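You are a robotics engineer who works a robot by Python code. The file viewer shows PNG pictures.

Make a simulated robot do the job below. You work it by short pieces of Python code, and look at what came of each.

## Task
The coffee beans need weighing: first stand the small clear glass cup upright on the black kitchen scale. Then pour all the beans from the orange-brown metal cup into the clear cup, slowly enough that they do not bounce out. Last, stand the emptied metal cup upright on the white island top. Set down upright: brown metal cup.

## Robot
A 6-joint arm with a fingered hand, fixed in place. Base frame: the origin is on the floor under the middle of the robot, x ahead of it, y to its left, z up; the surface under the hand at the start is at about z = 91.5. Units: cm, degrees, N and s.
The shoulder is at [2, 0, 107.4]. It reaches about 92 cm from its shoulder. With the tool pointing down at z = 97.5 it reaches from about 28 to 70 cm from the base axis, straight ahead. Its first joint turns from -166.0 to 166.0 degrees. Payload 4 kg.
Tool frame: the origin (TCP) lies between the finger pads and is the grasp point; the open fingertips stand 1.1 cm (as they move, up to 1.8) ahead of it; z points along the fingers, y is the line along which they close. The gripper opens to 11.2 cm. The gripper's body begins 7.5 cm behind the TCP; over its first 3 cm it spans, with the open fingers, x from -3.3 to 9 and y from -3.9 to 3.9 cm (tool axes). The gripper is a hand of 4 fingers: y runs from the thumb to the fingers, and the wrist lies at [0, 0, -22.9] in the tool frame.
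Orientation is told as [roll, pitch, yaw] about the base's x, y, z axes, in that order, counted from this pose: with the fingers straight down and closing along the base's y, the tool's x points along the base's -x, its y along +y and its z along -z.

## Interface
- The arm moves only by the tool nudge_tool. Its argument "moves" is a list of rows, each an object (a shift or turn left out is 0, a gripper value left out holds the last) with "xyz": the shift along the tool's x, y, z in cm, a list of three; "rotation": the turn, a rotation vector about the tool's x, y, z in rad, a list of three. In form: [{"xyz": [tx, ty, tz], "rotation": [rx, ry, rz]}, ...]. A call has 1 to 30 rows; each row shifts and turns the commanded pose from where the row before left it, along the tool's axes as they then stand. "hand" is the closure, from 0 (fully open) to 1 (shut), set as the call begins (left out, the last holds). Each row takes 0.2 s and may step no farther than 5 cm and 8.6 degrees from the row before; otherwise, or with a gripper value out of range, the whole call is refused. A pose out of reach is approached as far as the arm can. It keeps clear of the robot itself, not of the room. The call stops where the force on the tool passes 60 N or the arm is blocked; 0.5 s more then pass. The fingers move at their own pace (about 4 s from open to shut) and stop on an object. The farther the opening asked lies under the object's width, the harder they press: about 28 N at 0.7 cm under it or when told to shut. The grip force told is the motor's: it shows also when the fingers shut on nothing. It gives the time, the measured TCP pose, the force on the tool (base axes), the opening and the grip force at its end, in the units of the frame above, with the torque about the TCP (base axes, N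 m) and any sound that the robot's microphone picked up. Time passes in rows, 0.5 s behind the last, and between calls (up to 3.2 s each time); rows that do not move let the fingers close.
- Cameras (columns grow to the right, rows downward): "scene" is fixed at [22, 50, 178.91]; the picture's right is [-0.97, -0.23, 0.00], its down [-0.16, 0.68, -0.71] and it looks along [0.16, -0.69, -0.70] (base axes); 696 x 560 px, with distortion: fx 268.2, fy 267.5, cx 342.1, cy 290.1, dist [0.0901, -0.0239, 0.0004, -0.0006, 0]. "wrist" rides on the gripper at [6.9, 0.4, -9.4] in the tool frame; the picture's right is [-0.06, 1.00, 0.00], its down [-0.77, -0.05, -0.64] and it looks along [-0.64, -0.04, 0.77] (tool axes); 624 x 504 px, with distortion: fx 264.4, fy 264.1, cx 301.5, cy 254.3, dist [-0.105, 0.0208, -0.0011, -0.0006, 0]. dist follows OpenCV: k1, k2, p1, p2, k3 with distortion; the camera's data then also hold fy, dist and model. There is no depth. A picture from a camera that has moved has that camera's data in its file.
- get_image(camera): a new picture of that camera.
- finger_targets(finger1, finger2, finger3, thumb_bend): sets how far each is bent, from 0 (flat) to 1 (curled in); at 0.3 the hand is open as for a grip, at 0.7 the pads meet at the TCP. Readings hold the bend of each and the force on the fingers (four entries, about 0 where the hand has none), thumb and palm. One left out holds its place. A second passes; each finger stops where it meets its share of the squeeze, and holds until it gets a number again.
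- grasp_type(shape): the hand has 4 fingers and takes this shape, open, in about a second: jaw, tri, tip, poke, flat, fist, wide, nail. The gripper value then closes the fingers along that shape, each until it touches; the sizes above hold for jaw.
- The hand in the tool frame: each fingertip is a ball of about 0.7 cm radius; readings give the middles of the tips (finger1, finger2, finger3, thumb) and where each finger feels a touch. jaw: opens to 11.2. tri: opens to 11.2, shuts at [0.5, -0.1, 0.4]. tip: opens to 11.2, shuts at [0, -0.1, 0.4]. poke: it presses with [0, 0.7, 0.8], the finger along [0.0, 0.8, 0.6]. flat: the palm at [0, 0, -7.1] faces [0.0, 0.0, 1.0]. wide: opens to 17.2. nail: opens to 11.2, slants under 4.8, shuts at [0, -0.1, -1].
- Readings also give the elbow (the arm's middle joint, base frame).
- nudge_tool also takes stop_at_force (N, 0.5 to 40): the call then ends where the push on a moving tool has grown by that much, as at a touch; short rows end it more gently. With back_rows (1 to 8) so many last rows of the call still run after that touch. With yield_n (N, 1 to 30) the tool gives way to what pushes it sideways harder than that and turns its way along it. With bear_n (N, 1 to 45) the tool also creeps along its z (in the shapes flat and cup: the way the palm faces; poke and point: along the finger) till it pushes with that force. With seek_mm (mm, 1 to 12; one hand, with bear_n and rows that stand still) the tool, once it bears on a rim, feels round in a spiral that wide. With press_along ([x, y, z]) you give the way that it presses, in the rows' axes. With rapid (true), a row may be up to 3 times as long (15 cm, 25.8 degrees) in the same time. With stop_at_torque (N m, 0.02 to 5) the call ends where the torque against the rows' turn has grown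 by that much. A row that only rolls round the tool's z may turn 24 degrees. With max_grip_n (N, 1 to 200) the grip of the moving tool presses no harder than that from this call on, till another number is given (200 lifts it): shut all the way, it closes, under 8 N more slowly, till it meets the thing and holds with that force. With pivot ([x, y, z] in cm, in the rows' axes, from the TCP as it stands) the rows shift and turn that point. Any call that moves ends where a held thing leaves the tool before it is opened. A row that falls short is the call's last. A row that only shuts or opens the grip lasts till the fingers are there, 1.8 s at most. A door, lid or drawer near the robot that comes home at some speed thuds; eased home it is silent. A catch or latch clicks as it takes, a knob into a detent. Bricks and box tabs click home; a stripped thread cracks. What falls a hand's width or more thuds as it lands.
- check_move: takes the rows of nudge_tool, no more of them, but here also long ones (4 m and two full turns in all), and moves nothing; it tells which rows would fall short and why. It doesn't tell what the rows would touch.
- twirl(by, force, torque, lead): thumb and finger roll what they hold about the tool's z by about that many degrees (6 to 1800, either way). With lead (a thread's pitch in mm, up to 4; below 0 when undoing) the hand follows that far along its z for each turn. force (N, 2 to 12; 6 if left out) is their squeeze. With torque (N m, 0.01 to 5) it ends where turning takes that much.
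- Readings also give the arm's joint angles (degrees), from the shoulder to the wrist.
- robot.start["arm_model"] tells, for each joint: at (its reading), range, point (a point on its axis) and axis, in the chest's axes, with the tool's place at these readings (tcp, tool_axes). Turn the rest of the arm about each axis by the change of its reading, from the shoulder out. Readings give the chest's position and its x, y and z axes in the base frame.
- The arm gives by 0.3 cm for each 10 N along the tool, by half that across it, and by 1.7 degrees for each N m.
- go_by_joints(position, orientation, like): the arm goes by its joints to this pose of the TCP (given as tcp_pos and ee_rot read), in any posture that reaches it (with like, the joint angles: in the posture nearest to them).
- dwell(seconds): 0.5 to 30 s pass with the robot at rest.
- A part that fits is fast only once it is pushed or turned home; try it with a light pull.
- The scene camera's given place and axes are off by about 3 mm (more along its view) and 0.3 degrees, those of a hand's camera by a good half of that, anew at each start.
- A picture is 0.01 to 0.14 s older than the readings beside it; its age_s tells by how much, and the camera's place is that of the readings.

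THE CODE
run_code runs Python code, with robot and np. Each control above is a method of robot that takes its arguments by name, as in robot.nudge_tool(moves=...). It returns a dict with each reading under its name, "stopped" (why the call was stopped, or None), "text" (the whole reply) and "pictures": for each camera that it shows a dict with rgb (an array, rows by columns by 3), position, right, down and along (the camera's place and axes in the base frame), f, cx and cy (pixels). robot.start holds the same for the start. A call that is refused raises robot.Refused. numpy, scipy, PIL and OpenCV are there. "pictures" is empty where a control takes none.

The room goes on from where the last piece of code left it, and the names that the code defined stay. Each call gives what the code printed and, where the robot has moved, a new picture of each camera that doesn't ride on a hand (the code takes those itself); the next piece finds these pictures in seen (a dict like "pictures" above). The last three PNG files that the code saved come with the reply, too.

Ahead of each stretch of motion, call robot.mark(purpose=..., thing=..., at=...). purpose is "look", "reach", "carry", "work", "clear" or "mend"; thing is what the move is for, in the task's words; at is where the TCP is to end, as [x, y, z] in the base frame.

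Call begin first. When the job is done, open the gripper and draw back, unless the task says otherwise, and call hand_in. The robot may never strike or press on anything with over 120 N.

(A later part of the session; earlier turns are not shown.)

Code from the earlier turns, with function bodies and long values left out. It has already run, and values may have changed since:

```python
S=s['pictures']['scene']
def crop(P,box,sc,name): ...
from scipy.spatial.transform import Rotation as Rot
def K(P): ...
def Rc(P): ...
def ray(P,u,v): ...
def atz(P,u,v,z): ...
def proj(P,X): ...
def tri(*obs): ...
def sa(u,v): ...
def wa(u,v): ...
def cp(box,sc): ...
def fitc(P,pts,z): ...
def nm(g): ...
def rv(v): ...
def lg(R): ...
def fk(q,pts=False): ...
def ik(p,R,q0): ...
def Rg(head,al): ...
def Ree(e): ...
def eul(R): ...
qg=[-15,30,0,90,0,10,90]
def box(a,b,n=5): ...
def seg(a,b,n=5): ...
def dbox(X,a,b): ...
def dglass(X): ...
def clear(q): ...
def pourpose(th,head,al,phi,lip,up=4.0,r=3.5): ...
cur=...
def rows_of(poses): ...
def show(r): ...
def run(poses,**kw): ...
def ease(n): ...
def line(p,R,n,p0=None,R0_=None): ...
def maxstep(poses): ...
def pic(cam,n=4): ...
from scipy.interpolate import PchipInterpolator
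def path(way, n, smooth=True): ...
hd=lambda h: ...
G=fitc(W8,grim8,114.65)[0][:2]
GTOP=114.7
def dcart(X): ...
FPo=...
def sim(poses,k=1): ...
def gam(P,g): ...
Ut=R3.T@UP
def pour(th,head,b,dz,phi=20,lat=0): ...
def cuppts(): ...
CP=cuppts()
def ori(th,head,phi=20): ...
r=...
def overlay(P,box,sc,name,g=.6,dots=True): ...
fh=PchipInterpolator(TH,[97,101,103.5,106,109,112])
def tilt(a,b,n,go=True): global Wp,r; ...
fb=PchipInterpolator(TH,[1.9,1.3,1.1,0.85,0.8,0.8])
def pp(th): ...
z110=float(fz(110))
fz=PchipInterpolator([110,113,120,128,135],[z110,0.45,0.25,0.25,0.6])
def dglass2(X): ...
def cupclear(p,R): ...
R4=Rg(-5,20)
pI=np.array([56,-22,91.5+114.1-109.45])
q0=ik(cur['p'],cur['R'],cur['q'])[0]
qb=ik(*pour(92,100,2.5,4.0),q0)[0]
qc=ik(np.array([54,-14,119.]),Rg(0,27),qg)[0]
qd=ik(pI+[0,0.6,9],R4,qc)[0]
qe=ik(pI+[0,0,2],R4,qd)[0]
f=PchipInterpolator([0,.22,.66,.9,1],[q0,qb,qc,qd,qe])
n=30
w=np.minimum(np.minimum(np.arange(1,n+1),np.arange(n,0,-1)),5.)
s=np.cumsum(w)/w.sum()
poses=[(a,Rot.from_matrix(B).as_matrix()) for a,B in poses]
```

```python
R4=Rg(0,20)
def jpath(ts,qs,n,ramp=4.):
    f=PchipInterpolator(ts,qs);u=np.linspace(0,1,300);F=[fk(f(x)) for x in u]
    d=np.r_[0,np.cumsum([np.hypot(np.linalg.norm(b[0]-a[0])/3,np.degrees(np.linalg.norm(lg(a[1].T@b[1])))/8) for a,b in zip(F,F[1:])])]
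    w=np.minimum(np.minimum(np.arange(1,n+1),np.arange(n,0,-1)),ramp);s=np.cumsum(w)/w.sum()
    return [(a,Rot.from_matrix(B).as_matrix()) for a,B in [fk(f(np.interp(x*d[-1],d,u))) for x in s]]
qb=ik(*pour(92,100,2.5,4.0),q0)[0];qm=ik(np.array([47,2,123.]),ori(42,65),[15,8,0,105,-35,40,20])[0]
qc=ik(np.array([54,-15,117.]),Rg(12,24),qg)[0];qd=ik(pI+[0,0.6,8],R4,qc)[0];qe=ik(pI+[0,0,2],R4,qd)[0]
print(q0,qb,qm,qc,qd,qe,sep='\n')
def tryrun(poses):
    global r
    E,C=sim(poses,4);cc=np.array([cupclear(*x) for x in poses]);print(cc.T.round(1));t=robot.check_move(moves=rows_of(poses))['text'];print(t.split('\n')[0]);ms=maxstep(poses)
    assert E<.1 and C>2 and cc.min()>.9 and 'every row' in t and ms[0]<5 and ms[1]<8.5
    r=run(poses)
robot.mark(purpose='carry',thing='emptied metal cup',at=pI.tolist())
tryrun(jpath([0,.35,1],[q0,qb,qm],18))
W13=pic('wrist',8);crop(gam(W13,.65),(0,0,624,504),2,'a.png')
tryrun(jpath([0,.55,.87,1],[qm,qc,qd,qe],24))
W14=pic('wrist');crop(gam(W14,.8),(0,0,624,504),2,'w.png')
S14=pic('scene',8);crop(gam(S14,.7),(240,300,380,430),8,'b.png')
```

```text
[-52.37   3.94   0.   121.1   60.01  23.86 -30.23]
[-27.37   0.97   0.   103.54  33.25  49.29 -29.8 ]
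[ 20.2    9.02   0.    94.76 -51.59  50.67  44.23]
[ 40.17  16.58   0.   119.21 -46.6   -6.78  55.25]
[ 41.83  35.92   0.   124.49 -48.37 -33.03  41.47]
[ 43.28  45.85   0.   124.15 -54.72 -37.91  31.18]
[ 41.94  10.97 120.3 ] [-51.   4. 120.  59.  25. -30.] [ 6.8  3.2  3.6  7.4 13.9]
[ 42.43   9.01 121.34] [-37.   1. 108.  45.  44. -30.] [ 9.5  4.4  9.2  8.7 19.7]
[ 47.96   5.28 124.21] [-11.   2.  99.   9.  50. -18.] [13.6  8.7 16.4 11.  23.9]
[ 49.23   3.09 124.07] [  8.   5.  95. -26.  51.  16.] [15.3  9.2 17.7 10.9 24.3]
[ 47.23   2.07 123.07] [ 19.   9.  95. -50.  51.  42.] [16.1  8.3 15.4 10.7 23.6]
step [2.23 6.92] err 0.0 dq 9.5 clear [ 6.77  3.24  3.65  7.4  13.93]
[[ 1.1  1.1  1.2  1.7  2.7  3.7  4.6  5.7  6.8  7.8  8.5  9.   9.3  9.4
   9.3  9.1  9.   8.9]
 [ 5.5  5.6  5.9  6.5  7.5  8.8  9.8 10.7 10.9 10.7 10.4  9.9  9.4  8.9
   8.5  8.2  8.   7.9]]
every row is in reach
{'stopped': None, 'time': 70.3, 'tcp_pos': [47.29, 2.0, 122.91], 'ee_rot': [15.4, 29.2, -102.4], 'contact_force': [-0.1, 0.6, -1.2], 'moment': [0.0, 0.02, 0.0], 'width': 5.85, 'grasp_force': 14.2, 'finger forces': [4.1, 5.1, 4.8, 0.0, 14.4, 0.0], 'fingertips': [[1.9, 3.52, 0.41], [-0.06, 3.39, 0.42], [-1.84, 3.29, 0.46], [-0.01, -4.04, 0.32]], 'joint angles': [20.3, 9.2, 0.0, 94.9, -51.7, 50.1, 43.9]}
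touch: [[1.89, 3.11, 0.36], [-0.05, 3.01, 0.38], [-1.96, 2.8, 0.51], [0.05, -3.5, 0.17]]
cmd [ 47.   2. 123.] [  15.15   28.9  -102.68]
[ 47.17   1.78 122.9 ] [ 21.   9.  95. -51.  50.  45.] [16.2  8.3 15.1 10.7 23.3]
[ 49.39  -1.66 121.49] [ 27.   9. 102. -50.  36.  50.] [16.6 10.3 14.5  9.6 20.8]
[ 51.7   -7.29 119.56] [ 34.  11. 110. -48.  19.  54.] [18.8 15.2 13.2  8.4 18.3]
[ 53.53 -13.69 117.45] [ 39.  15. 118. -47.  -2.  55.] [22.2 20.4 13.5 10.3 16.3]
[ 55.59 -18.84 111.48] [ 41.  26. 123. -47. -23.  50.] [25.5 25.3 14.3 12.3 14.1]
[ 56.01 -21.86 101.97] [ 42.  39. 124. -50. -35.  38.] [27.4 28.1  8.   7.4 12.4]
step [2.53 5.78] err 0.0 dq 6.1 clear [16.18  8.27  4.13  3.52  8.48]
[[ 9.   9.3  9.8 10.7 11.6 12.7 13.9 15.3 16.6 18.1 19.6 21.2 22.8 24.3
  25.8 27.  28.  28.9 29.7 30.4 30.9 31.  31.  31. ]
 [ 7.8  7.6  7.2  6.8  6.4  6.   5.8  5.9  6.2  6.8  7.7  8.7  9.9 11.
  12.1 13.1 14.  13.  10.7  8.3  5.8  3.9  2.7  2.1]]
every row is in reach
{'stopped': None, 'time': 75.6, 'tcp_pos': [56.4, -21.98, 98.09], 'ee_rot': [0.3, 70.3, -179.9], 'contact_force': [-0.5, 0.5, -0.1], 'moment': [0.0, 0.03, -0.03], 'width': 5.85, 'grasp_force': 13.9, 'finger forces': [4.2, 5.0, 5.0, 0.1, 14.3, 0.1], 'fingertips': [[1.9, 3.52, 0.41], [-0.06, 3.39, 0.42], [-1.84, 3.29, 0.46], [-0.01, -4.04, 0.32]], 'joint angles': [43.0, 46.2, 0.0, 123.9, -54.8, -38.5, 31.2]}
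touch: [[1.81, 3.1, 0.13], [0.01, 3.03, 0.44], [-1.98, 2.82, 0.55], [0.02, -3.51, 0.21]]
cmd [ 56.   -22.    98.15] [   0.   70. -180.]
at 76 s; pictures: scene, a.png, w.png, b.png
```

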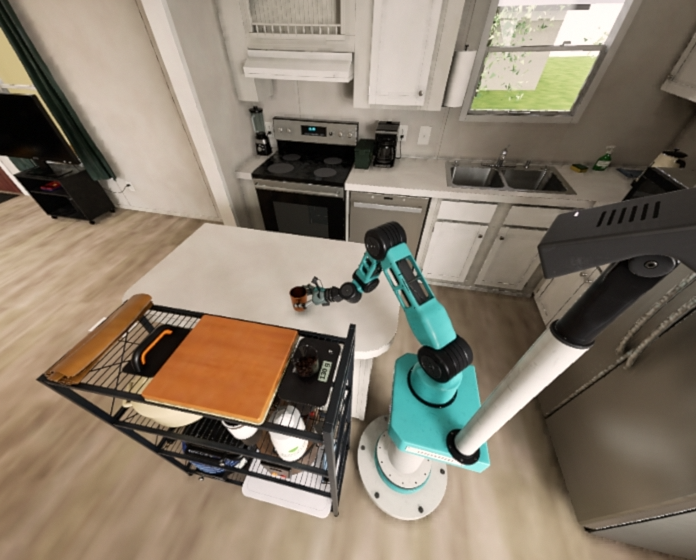

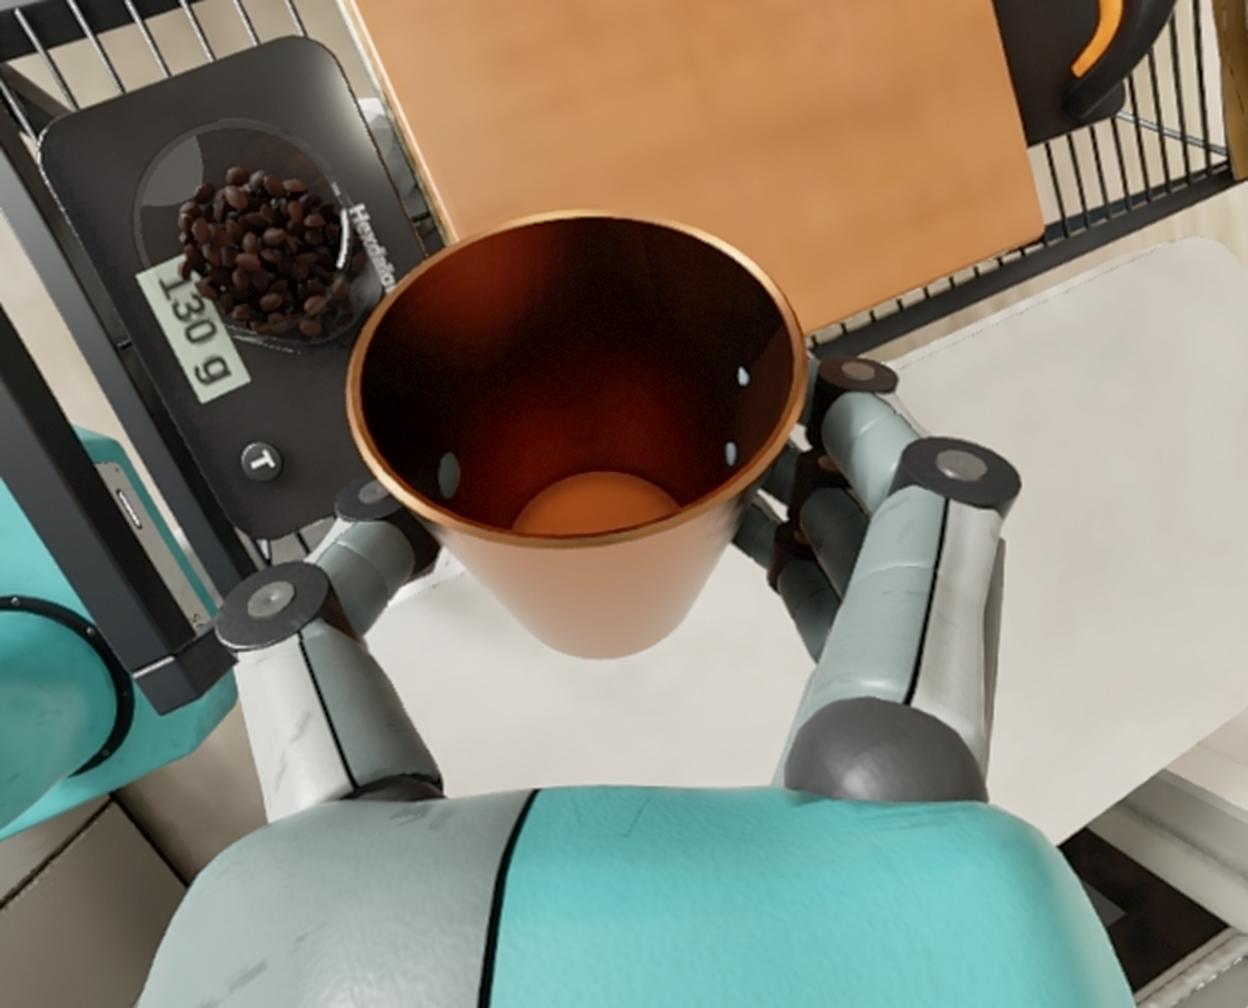

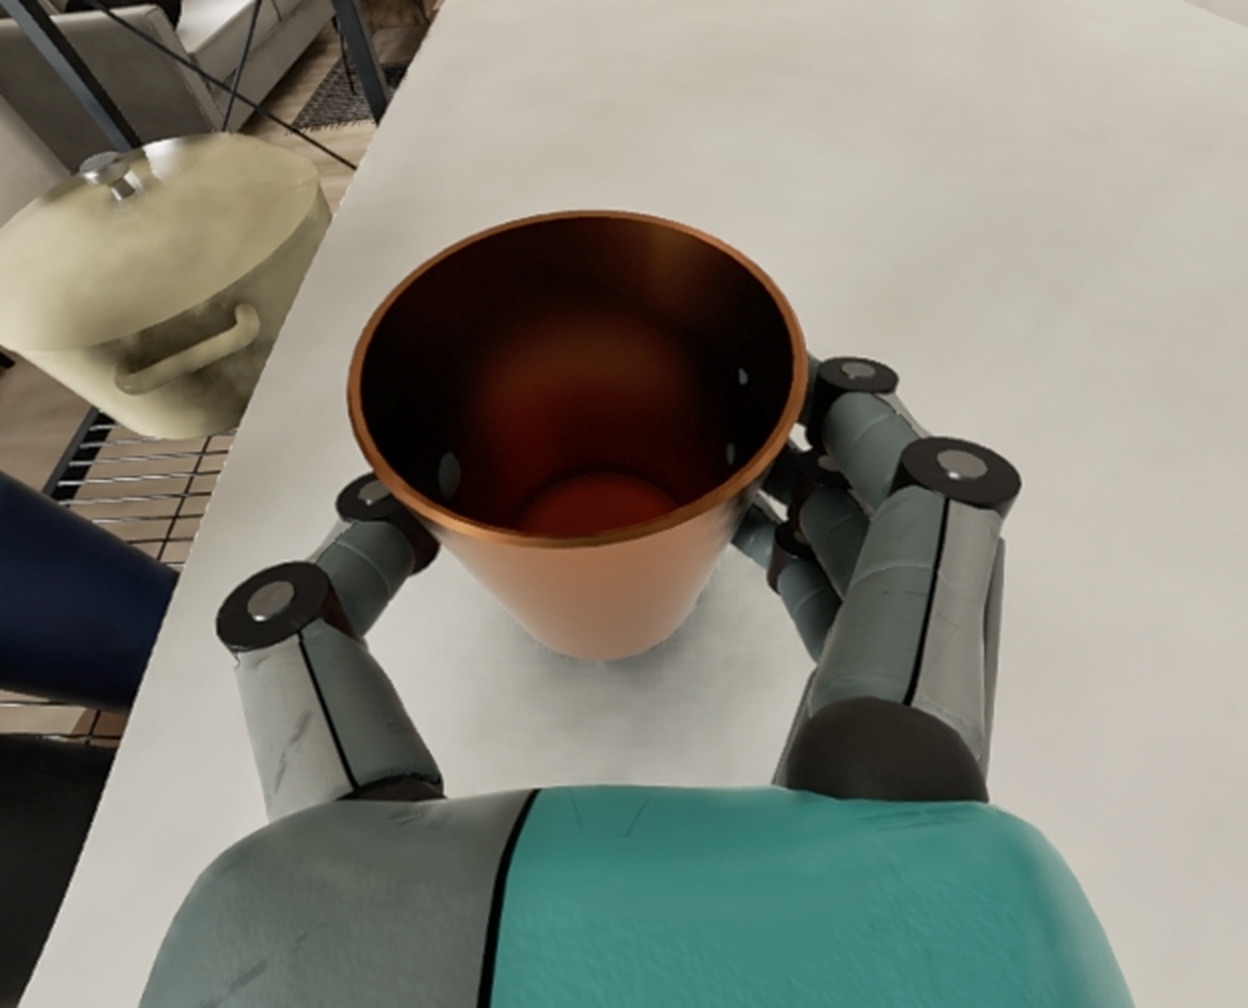

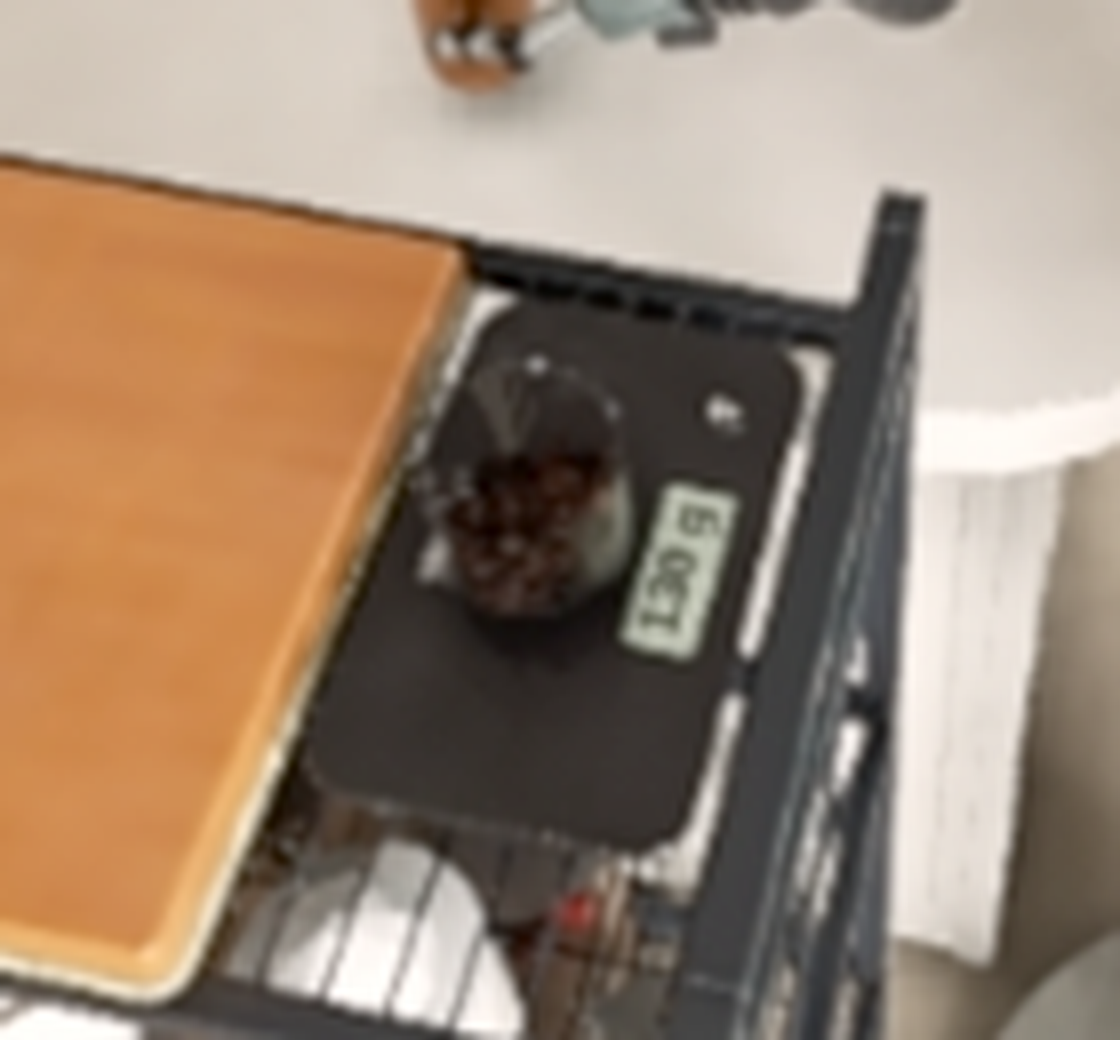

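```python
robot.mark(purpose='carry',thing='emptied metal cup',at=[56.4,-22,float(pI[2])])
z=cur['p'][2];poses=[]
while z>pI[2]-0.8:
    z-=0.35 if z>pI[2]+0.7 else 0.1; poses.append((np.array([56,-22,z]),R4))
r=run(poses,stop_at_force=2.5)
crop(gam(pic('wrist'),.8),(0,0,624,504),2,'w.png');crop(pic('scene'),(270,250,400,340),8,'a.png')
```

```text
{'stopped': "stopped in row 11: the force on the tool changed by as much as was asked; the commanded pose now lies on the row's line, as far along as the tool got", 'time': 78.2, 'tcp_pos': [56.38, -21.83, 96.34], 'ee_rot': [0.5, 70.3, -179.8], 'contact_force': [0.9, 0.6, 1.8], 'moment': [-0.02, 0.05, 0.0], 'width': 5.85, 'grasp_force': 14.2, 'finger forces': [4.3, 5.1, 5.0, 0.0, 14.3, 0.1], 'fingertips': [[1.9, 3.52, 0.41], [-0.06, 3.39, 0.42], [-1.84, 3.29, 0.46], [-0.01, -4.04, 0.32]], 'joint angles': [43.2, 49.2, 0.0, 123.7, -56.8, -39.9, 28.0]}
touch: [[1.93, 3.1, 0.33], [-0.04, 2.92, 0.36], [-1.91, 2.74, 0.55], [0.04, -3.47, 0.21]]
cmd [ 56.38 -21.83  96.34] [   0.5   70.3 -179.8]
at 78 s; pictures: scene, w.png, a.png
```

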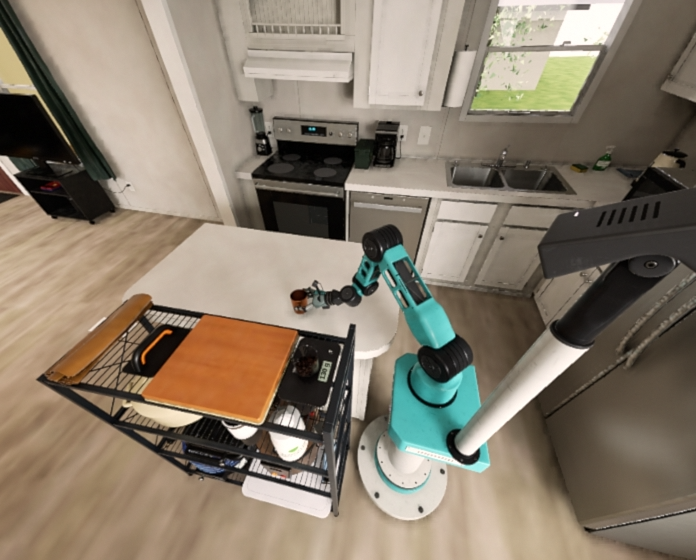

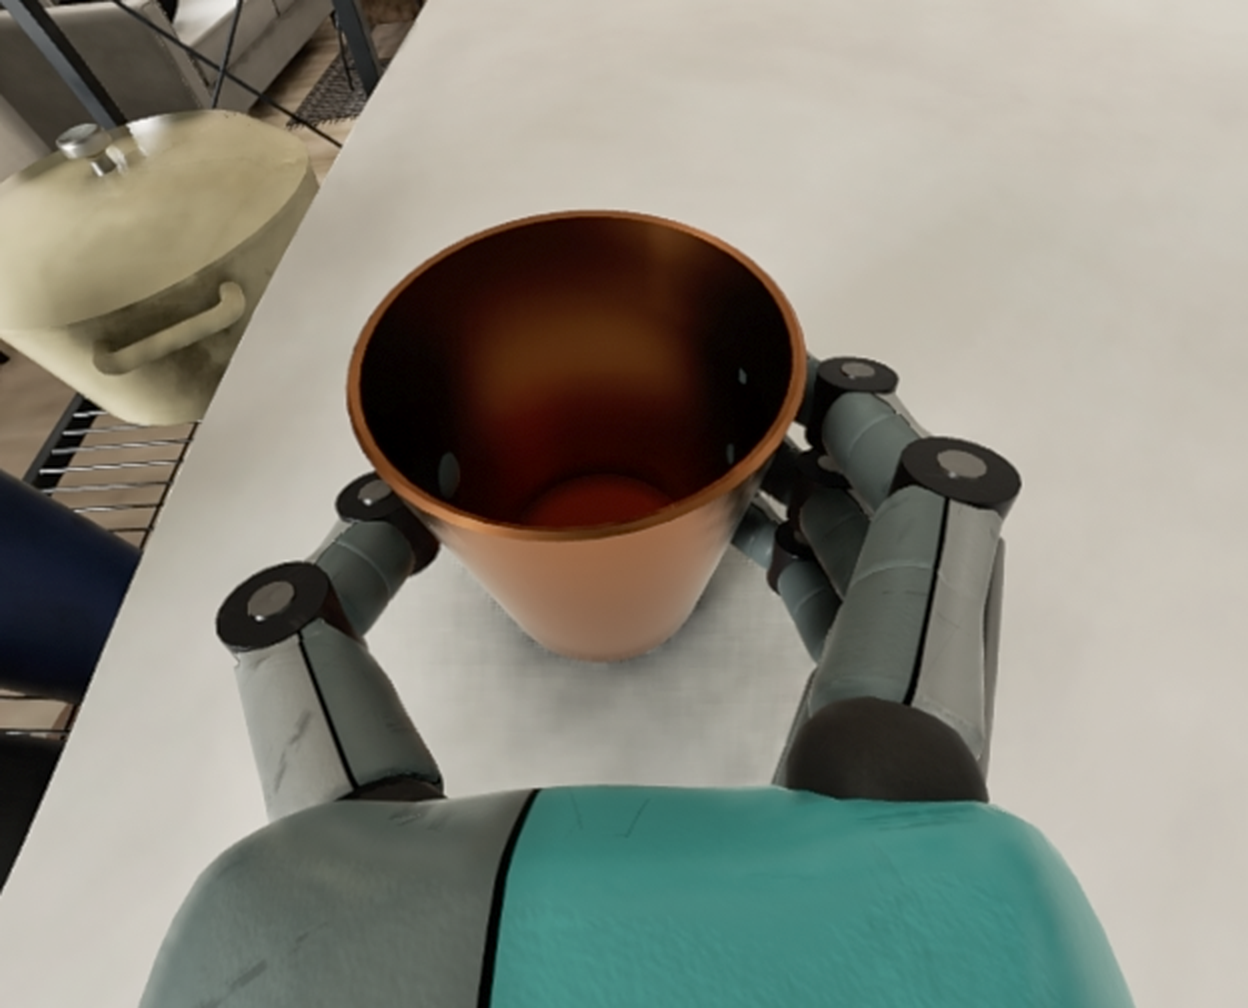

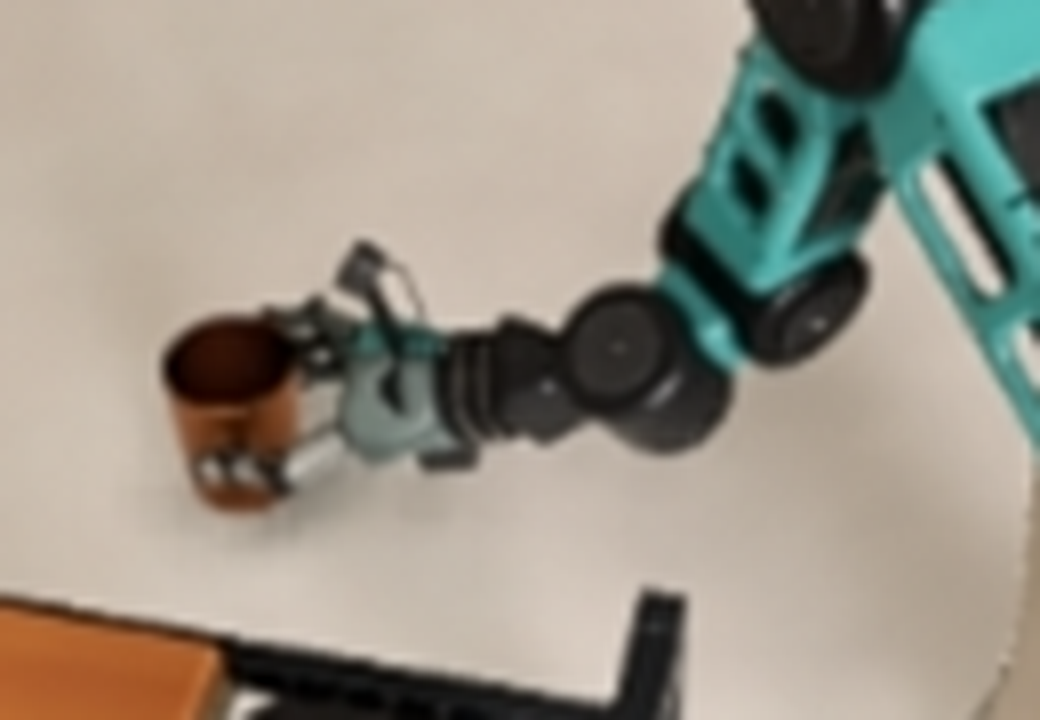

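```python
p0=cur['p'].copy();pe=p0+[-8,0,15];FP=FPo
robot.mark(purpose='clear',thing='emptied metal cup',at=pe.tolist())
r=run([(cur['p'],cur['R'])],hand=0)
assert r['width']>10.8
poses=path([(p0+[-4,0,4],Rg(0,22)),(pe,Rg(-3,32))],12)
E,C=sim(poses,3);t=robot.check_move(moves=rows_of(poses))['text'];print(t)
assert E<.1 and C>1.5 and 'every row' in t
r=run(poses)
crop(gam(pic('wrist'),.8),(0,0,624,504),2,'w.png');Sf=pic('scene',8);crop(gam(Sf,.8),(200,260,440,520),5,'a.png')
```

```text
{'stopped': None, 'time': 80.2, 'tcp_pos': [56.38, -21.84, 96.31], 'ee_rot': [0.2, 70.3, -180.1], 'contact_force': [0.2, 0.5, 0.3], 'moment': [0.0, -0.01, -0.01], 'width': 11.19, 'grasp_force': 0.0, 'finger forces': [0.0, 0.1, 0.0, 0.0, 0.0, 0.0], 'fingertips': [[1.86, 6.24, 0.42], [0.0, 6.32, 0.42], [-1.89, 6.39, 0.52], [0.0, -6.4, 0.35]], 'joint angles': [43.2, 49.3, 0.0, 123.7, -56.9, -39.9, 28.0]}
cmd [ 56.38 -21.83  96.34] [   0.5   70.3 -179.8]
[ 56.09 -21.83  96.57] [ 43.  49. 124. -56. -40.  28.] [27.4 27.1  2.5  2.1  6.8]
[ 52.94 -21.83  99.54] [ 46.  42. 130. -56. -36.  28.] [27.5 26.   5.8  5.1 10.4]
[ 50.01 -21.83 104.89] [ 48.  29. 132. -47. -26.  40.] [27.4 25.3 12.1 10.4 14.4]
[ 48.53 -21.83 109.99] [ 46.  17. 129. -38. -14.  54.] [27.2 24.9 15.9 13.3 15. ]
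step [2.11 1.85] err 0.0 dq 5.1 clear [27.06 24.91  2.5   2.13  6.82]
every row is in reach
fingertips at the last pose, as now bent (base frame): [[49.4, -28.4, 112.7], [48.4, -28.4, 111.1], [47.4, -28.3, 109.4], [48.9, -15.7, 111.2]]
{'stopped': None, 'time': 83.0, 'tcp_pos': [48.35, -22.14, 111.37], 'ee_rot': [-0.3, 58.0, 177.2], 'contact_force': [0.2, -0.6, 0.2], 'moment': [0.03, 0.01, 0.02], 'width': 11.18, 'grasp_force': 0.0, 'finger forces': [0.0, 0.0, 0.0, 0.0, 0.1, 0.1], 'fingertips': [[1.86, 6.24, 0.42], [0.0, 6.32, 0.42], [-1.89, 6.39, 0.52], [0.0, -6.4, 0.35]], 'joint angles': [45.9, 15.0, 0.0, 127.6, -36.2, -9.6, 56.6]}
cmd [ 48.38 -21.83 111.34] [  0.  58. 177.]
at 83 s; pictures: scene, w.png, a.png
```

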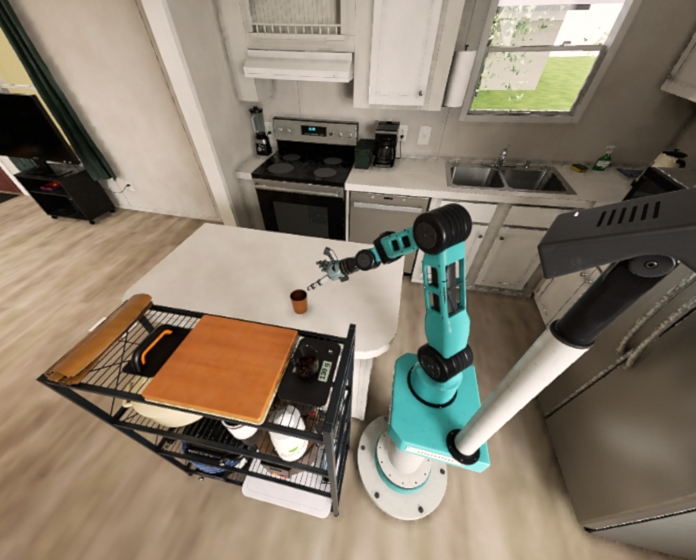

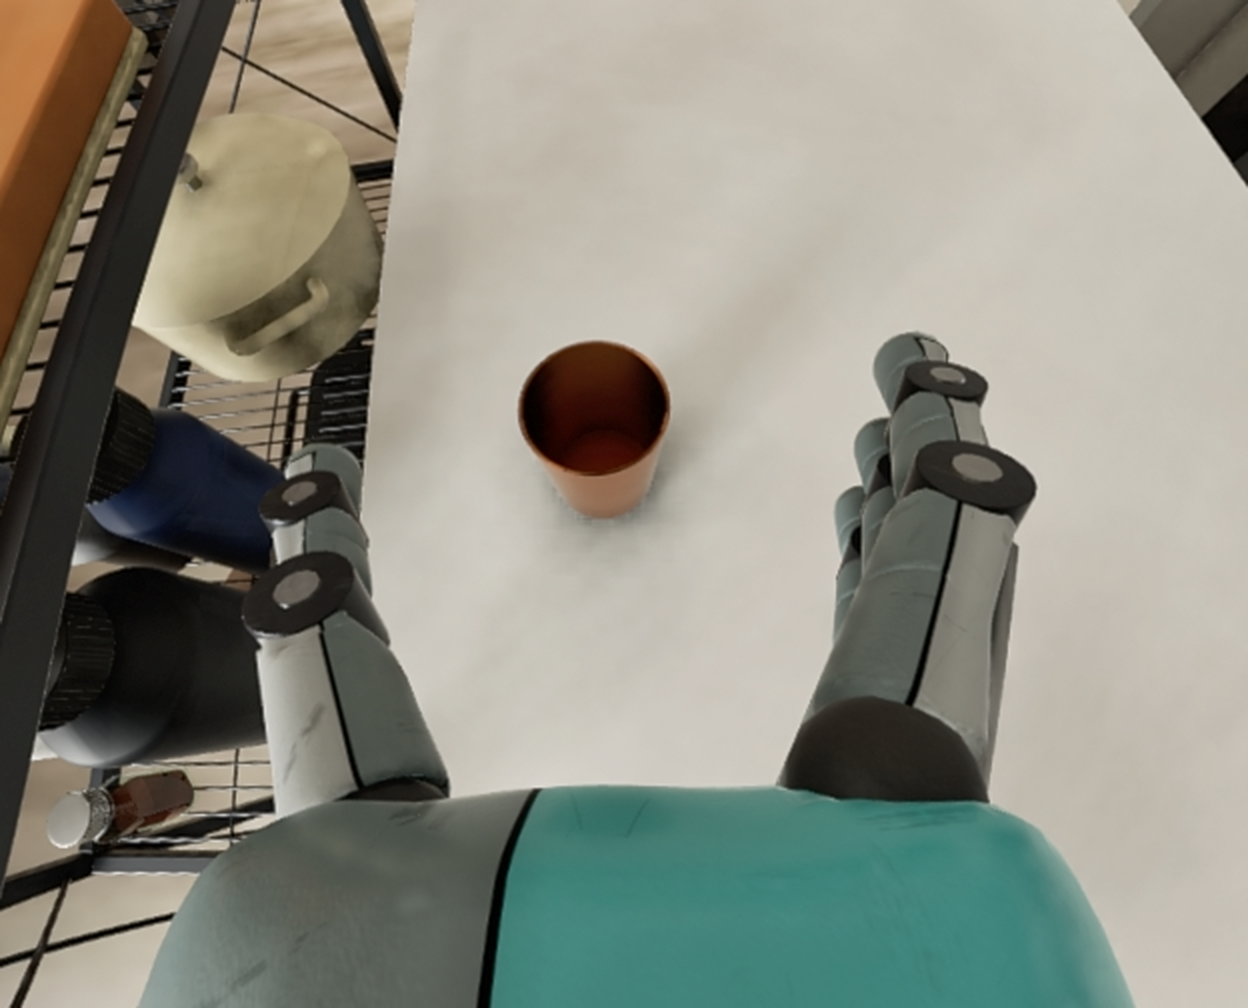

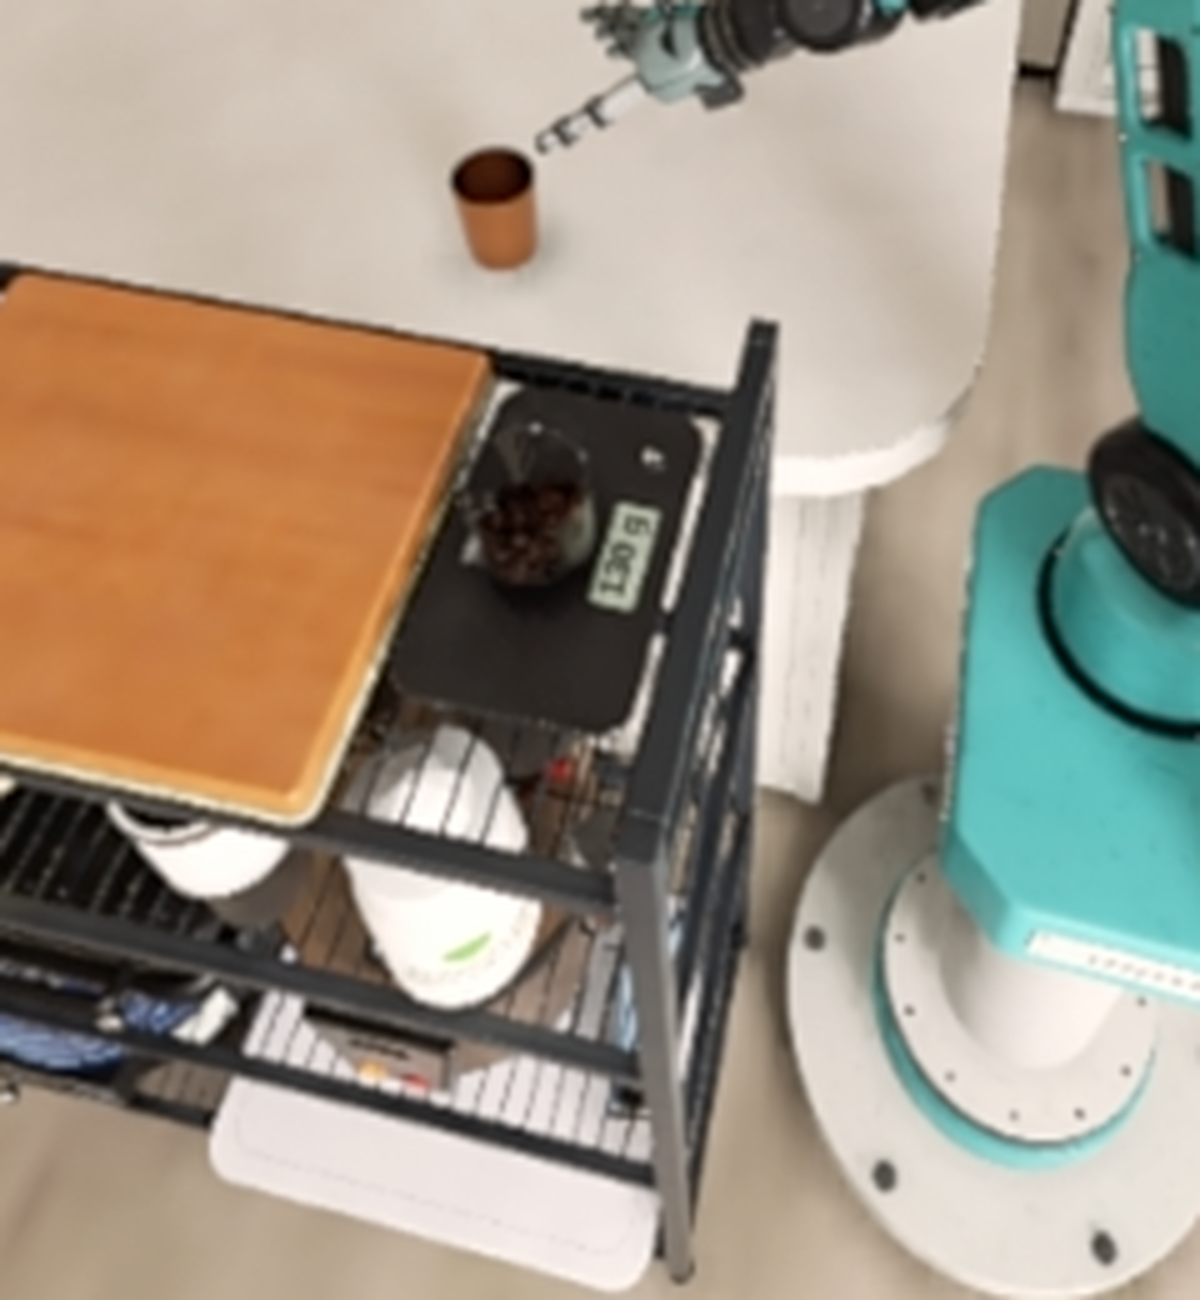

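Request:
hand_in()

```text
Handed in.
```

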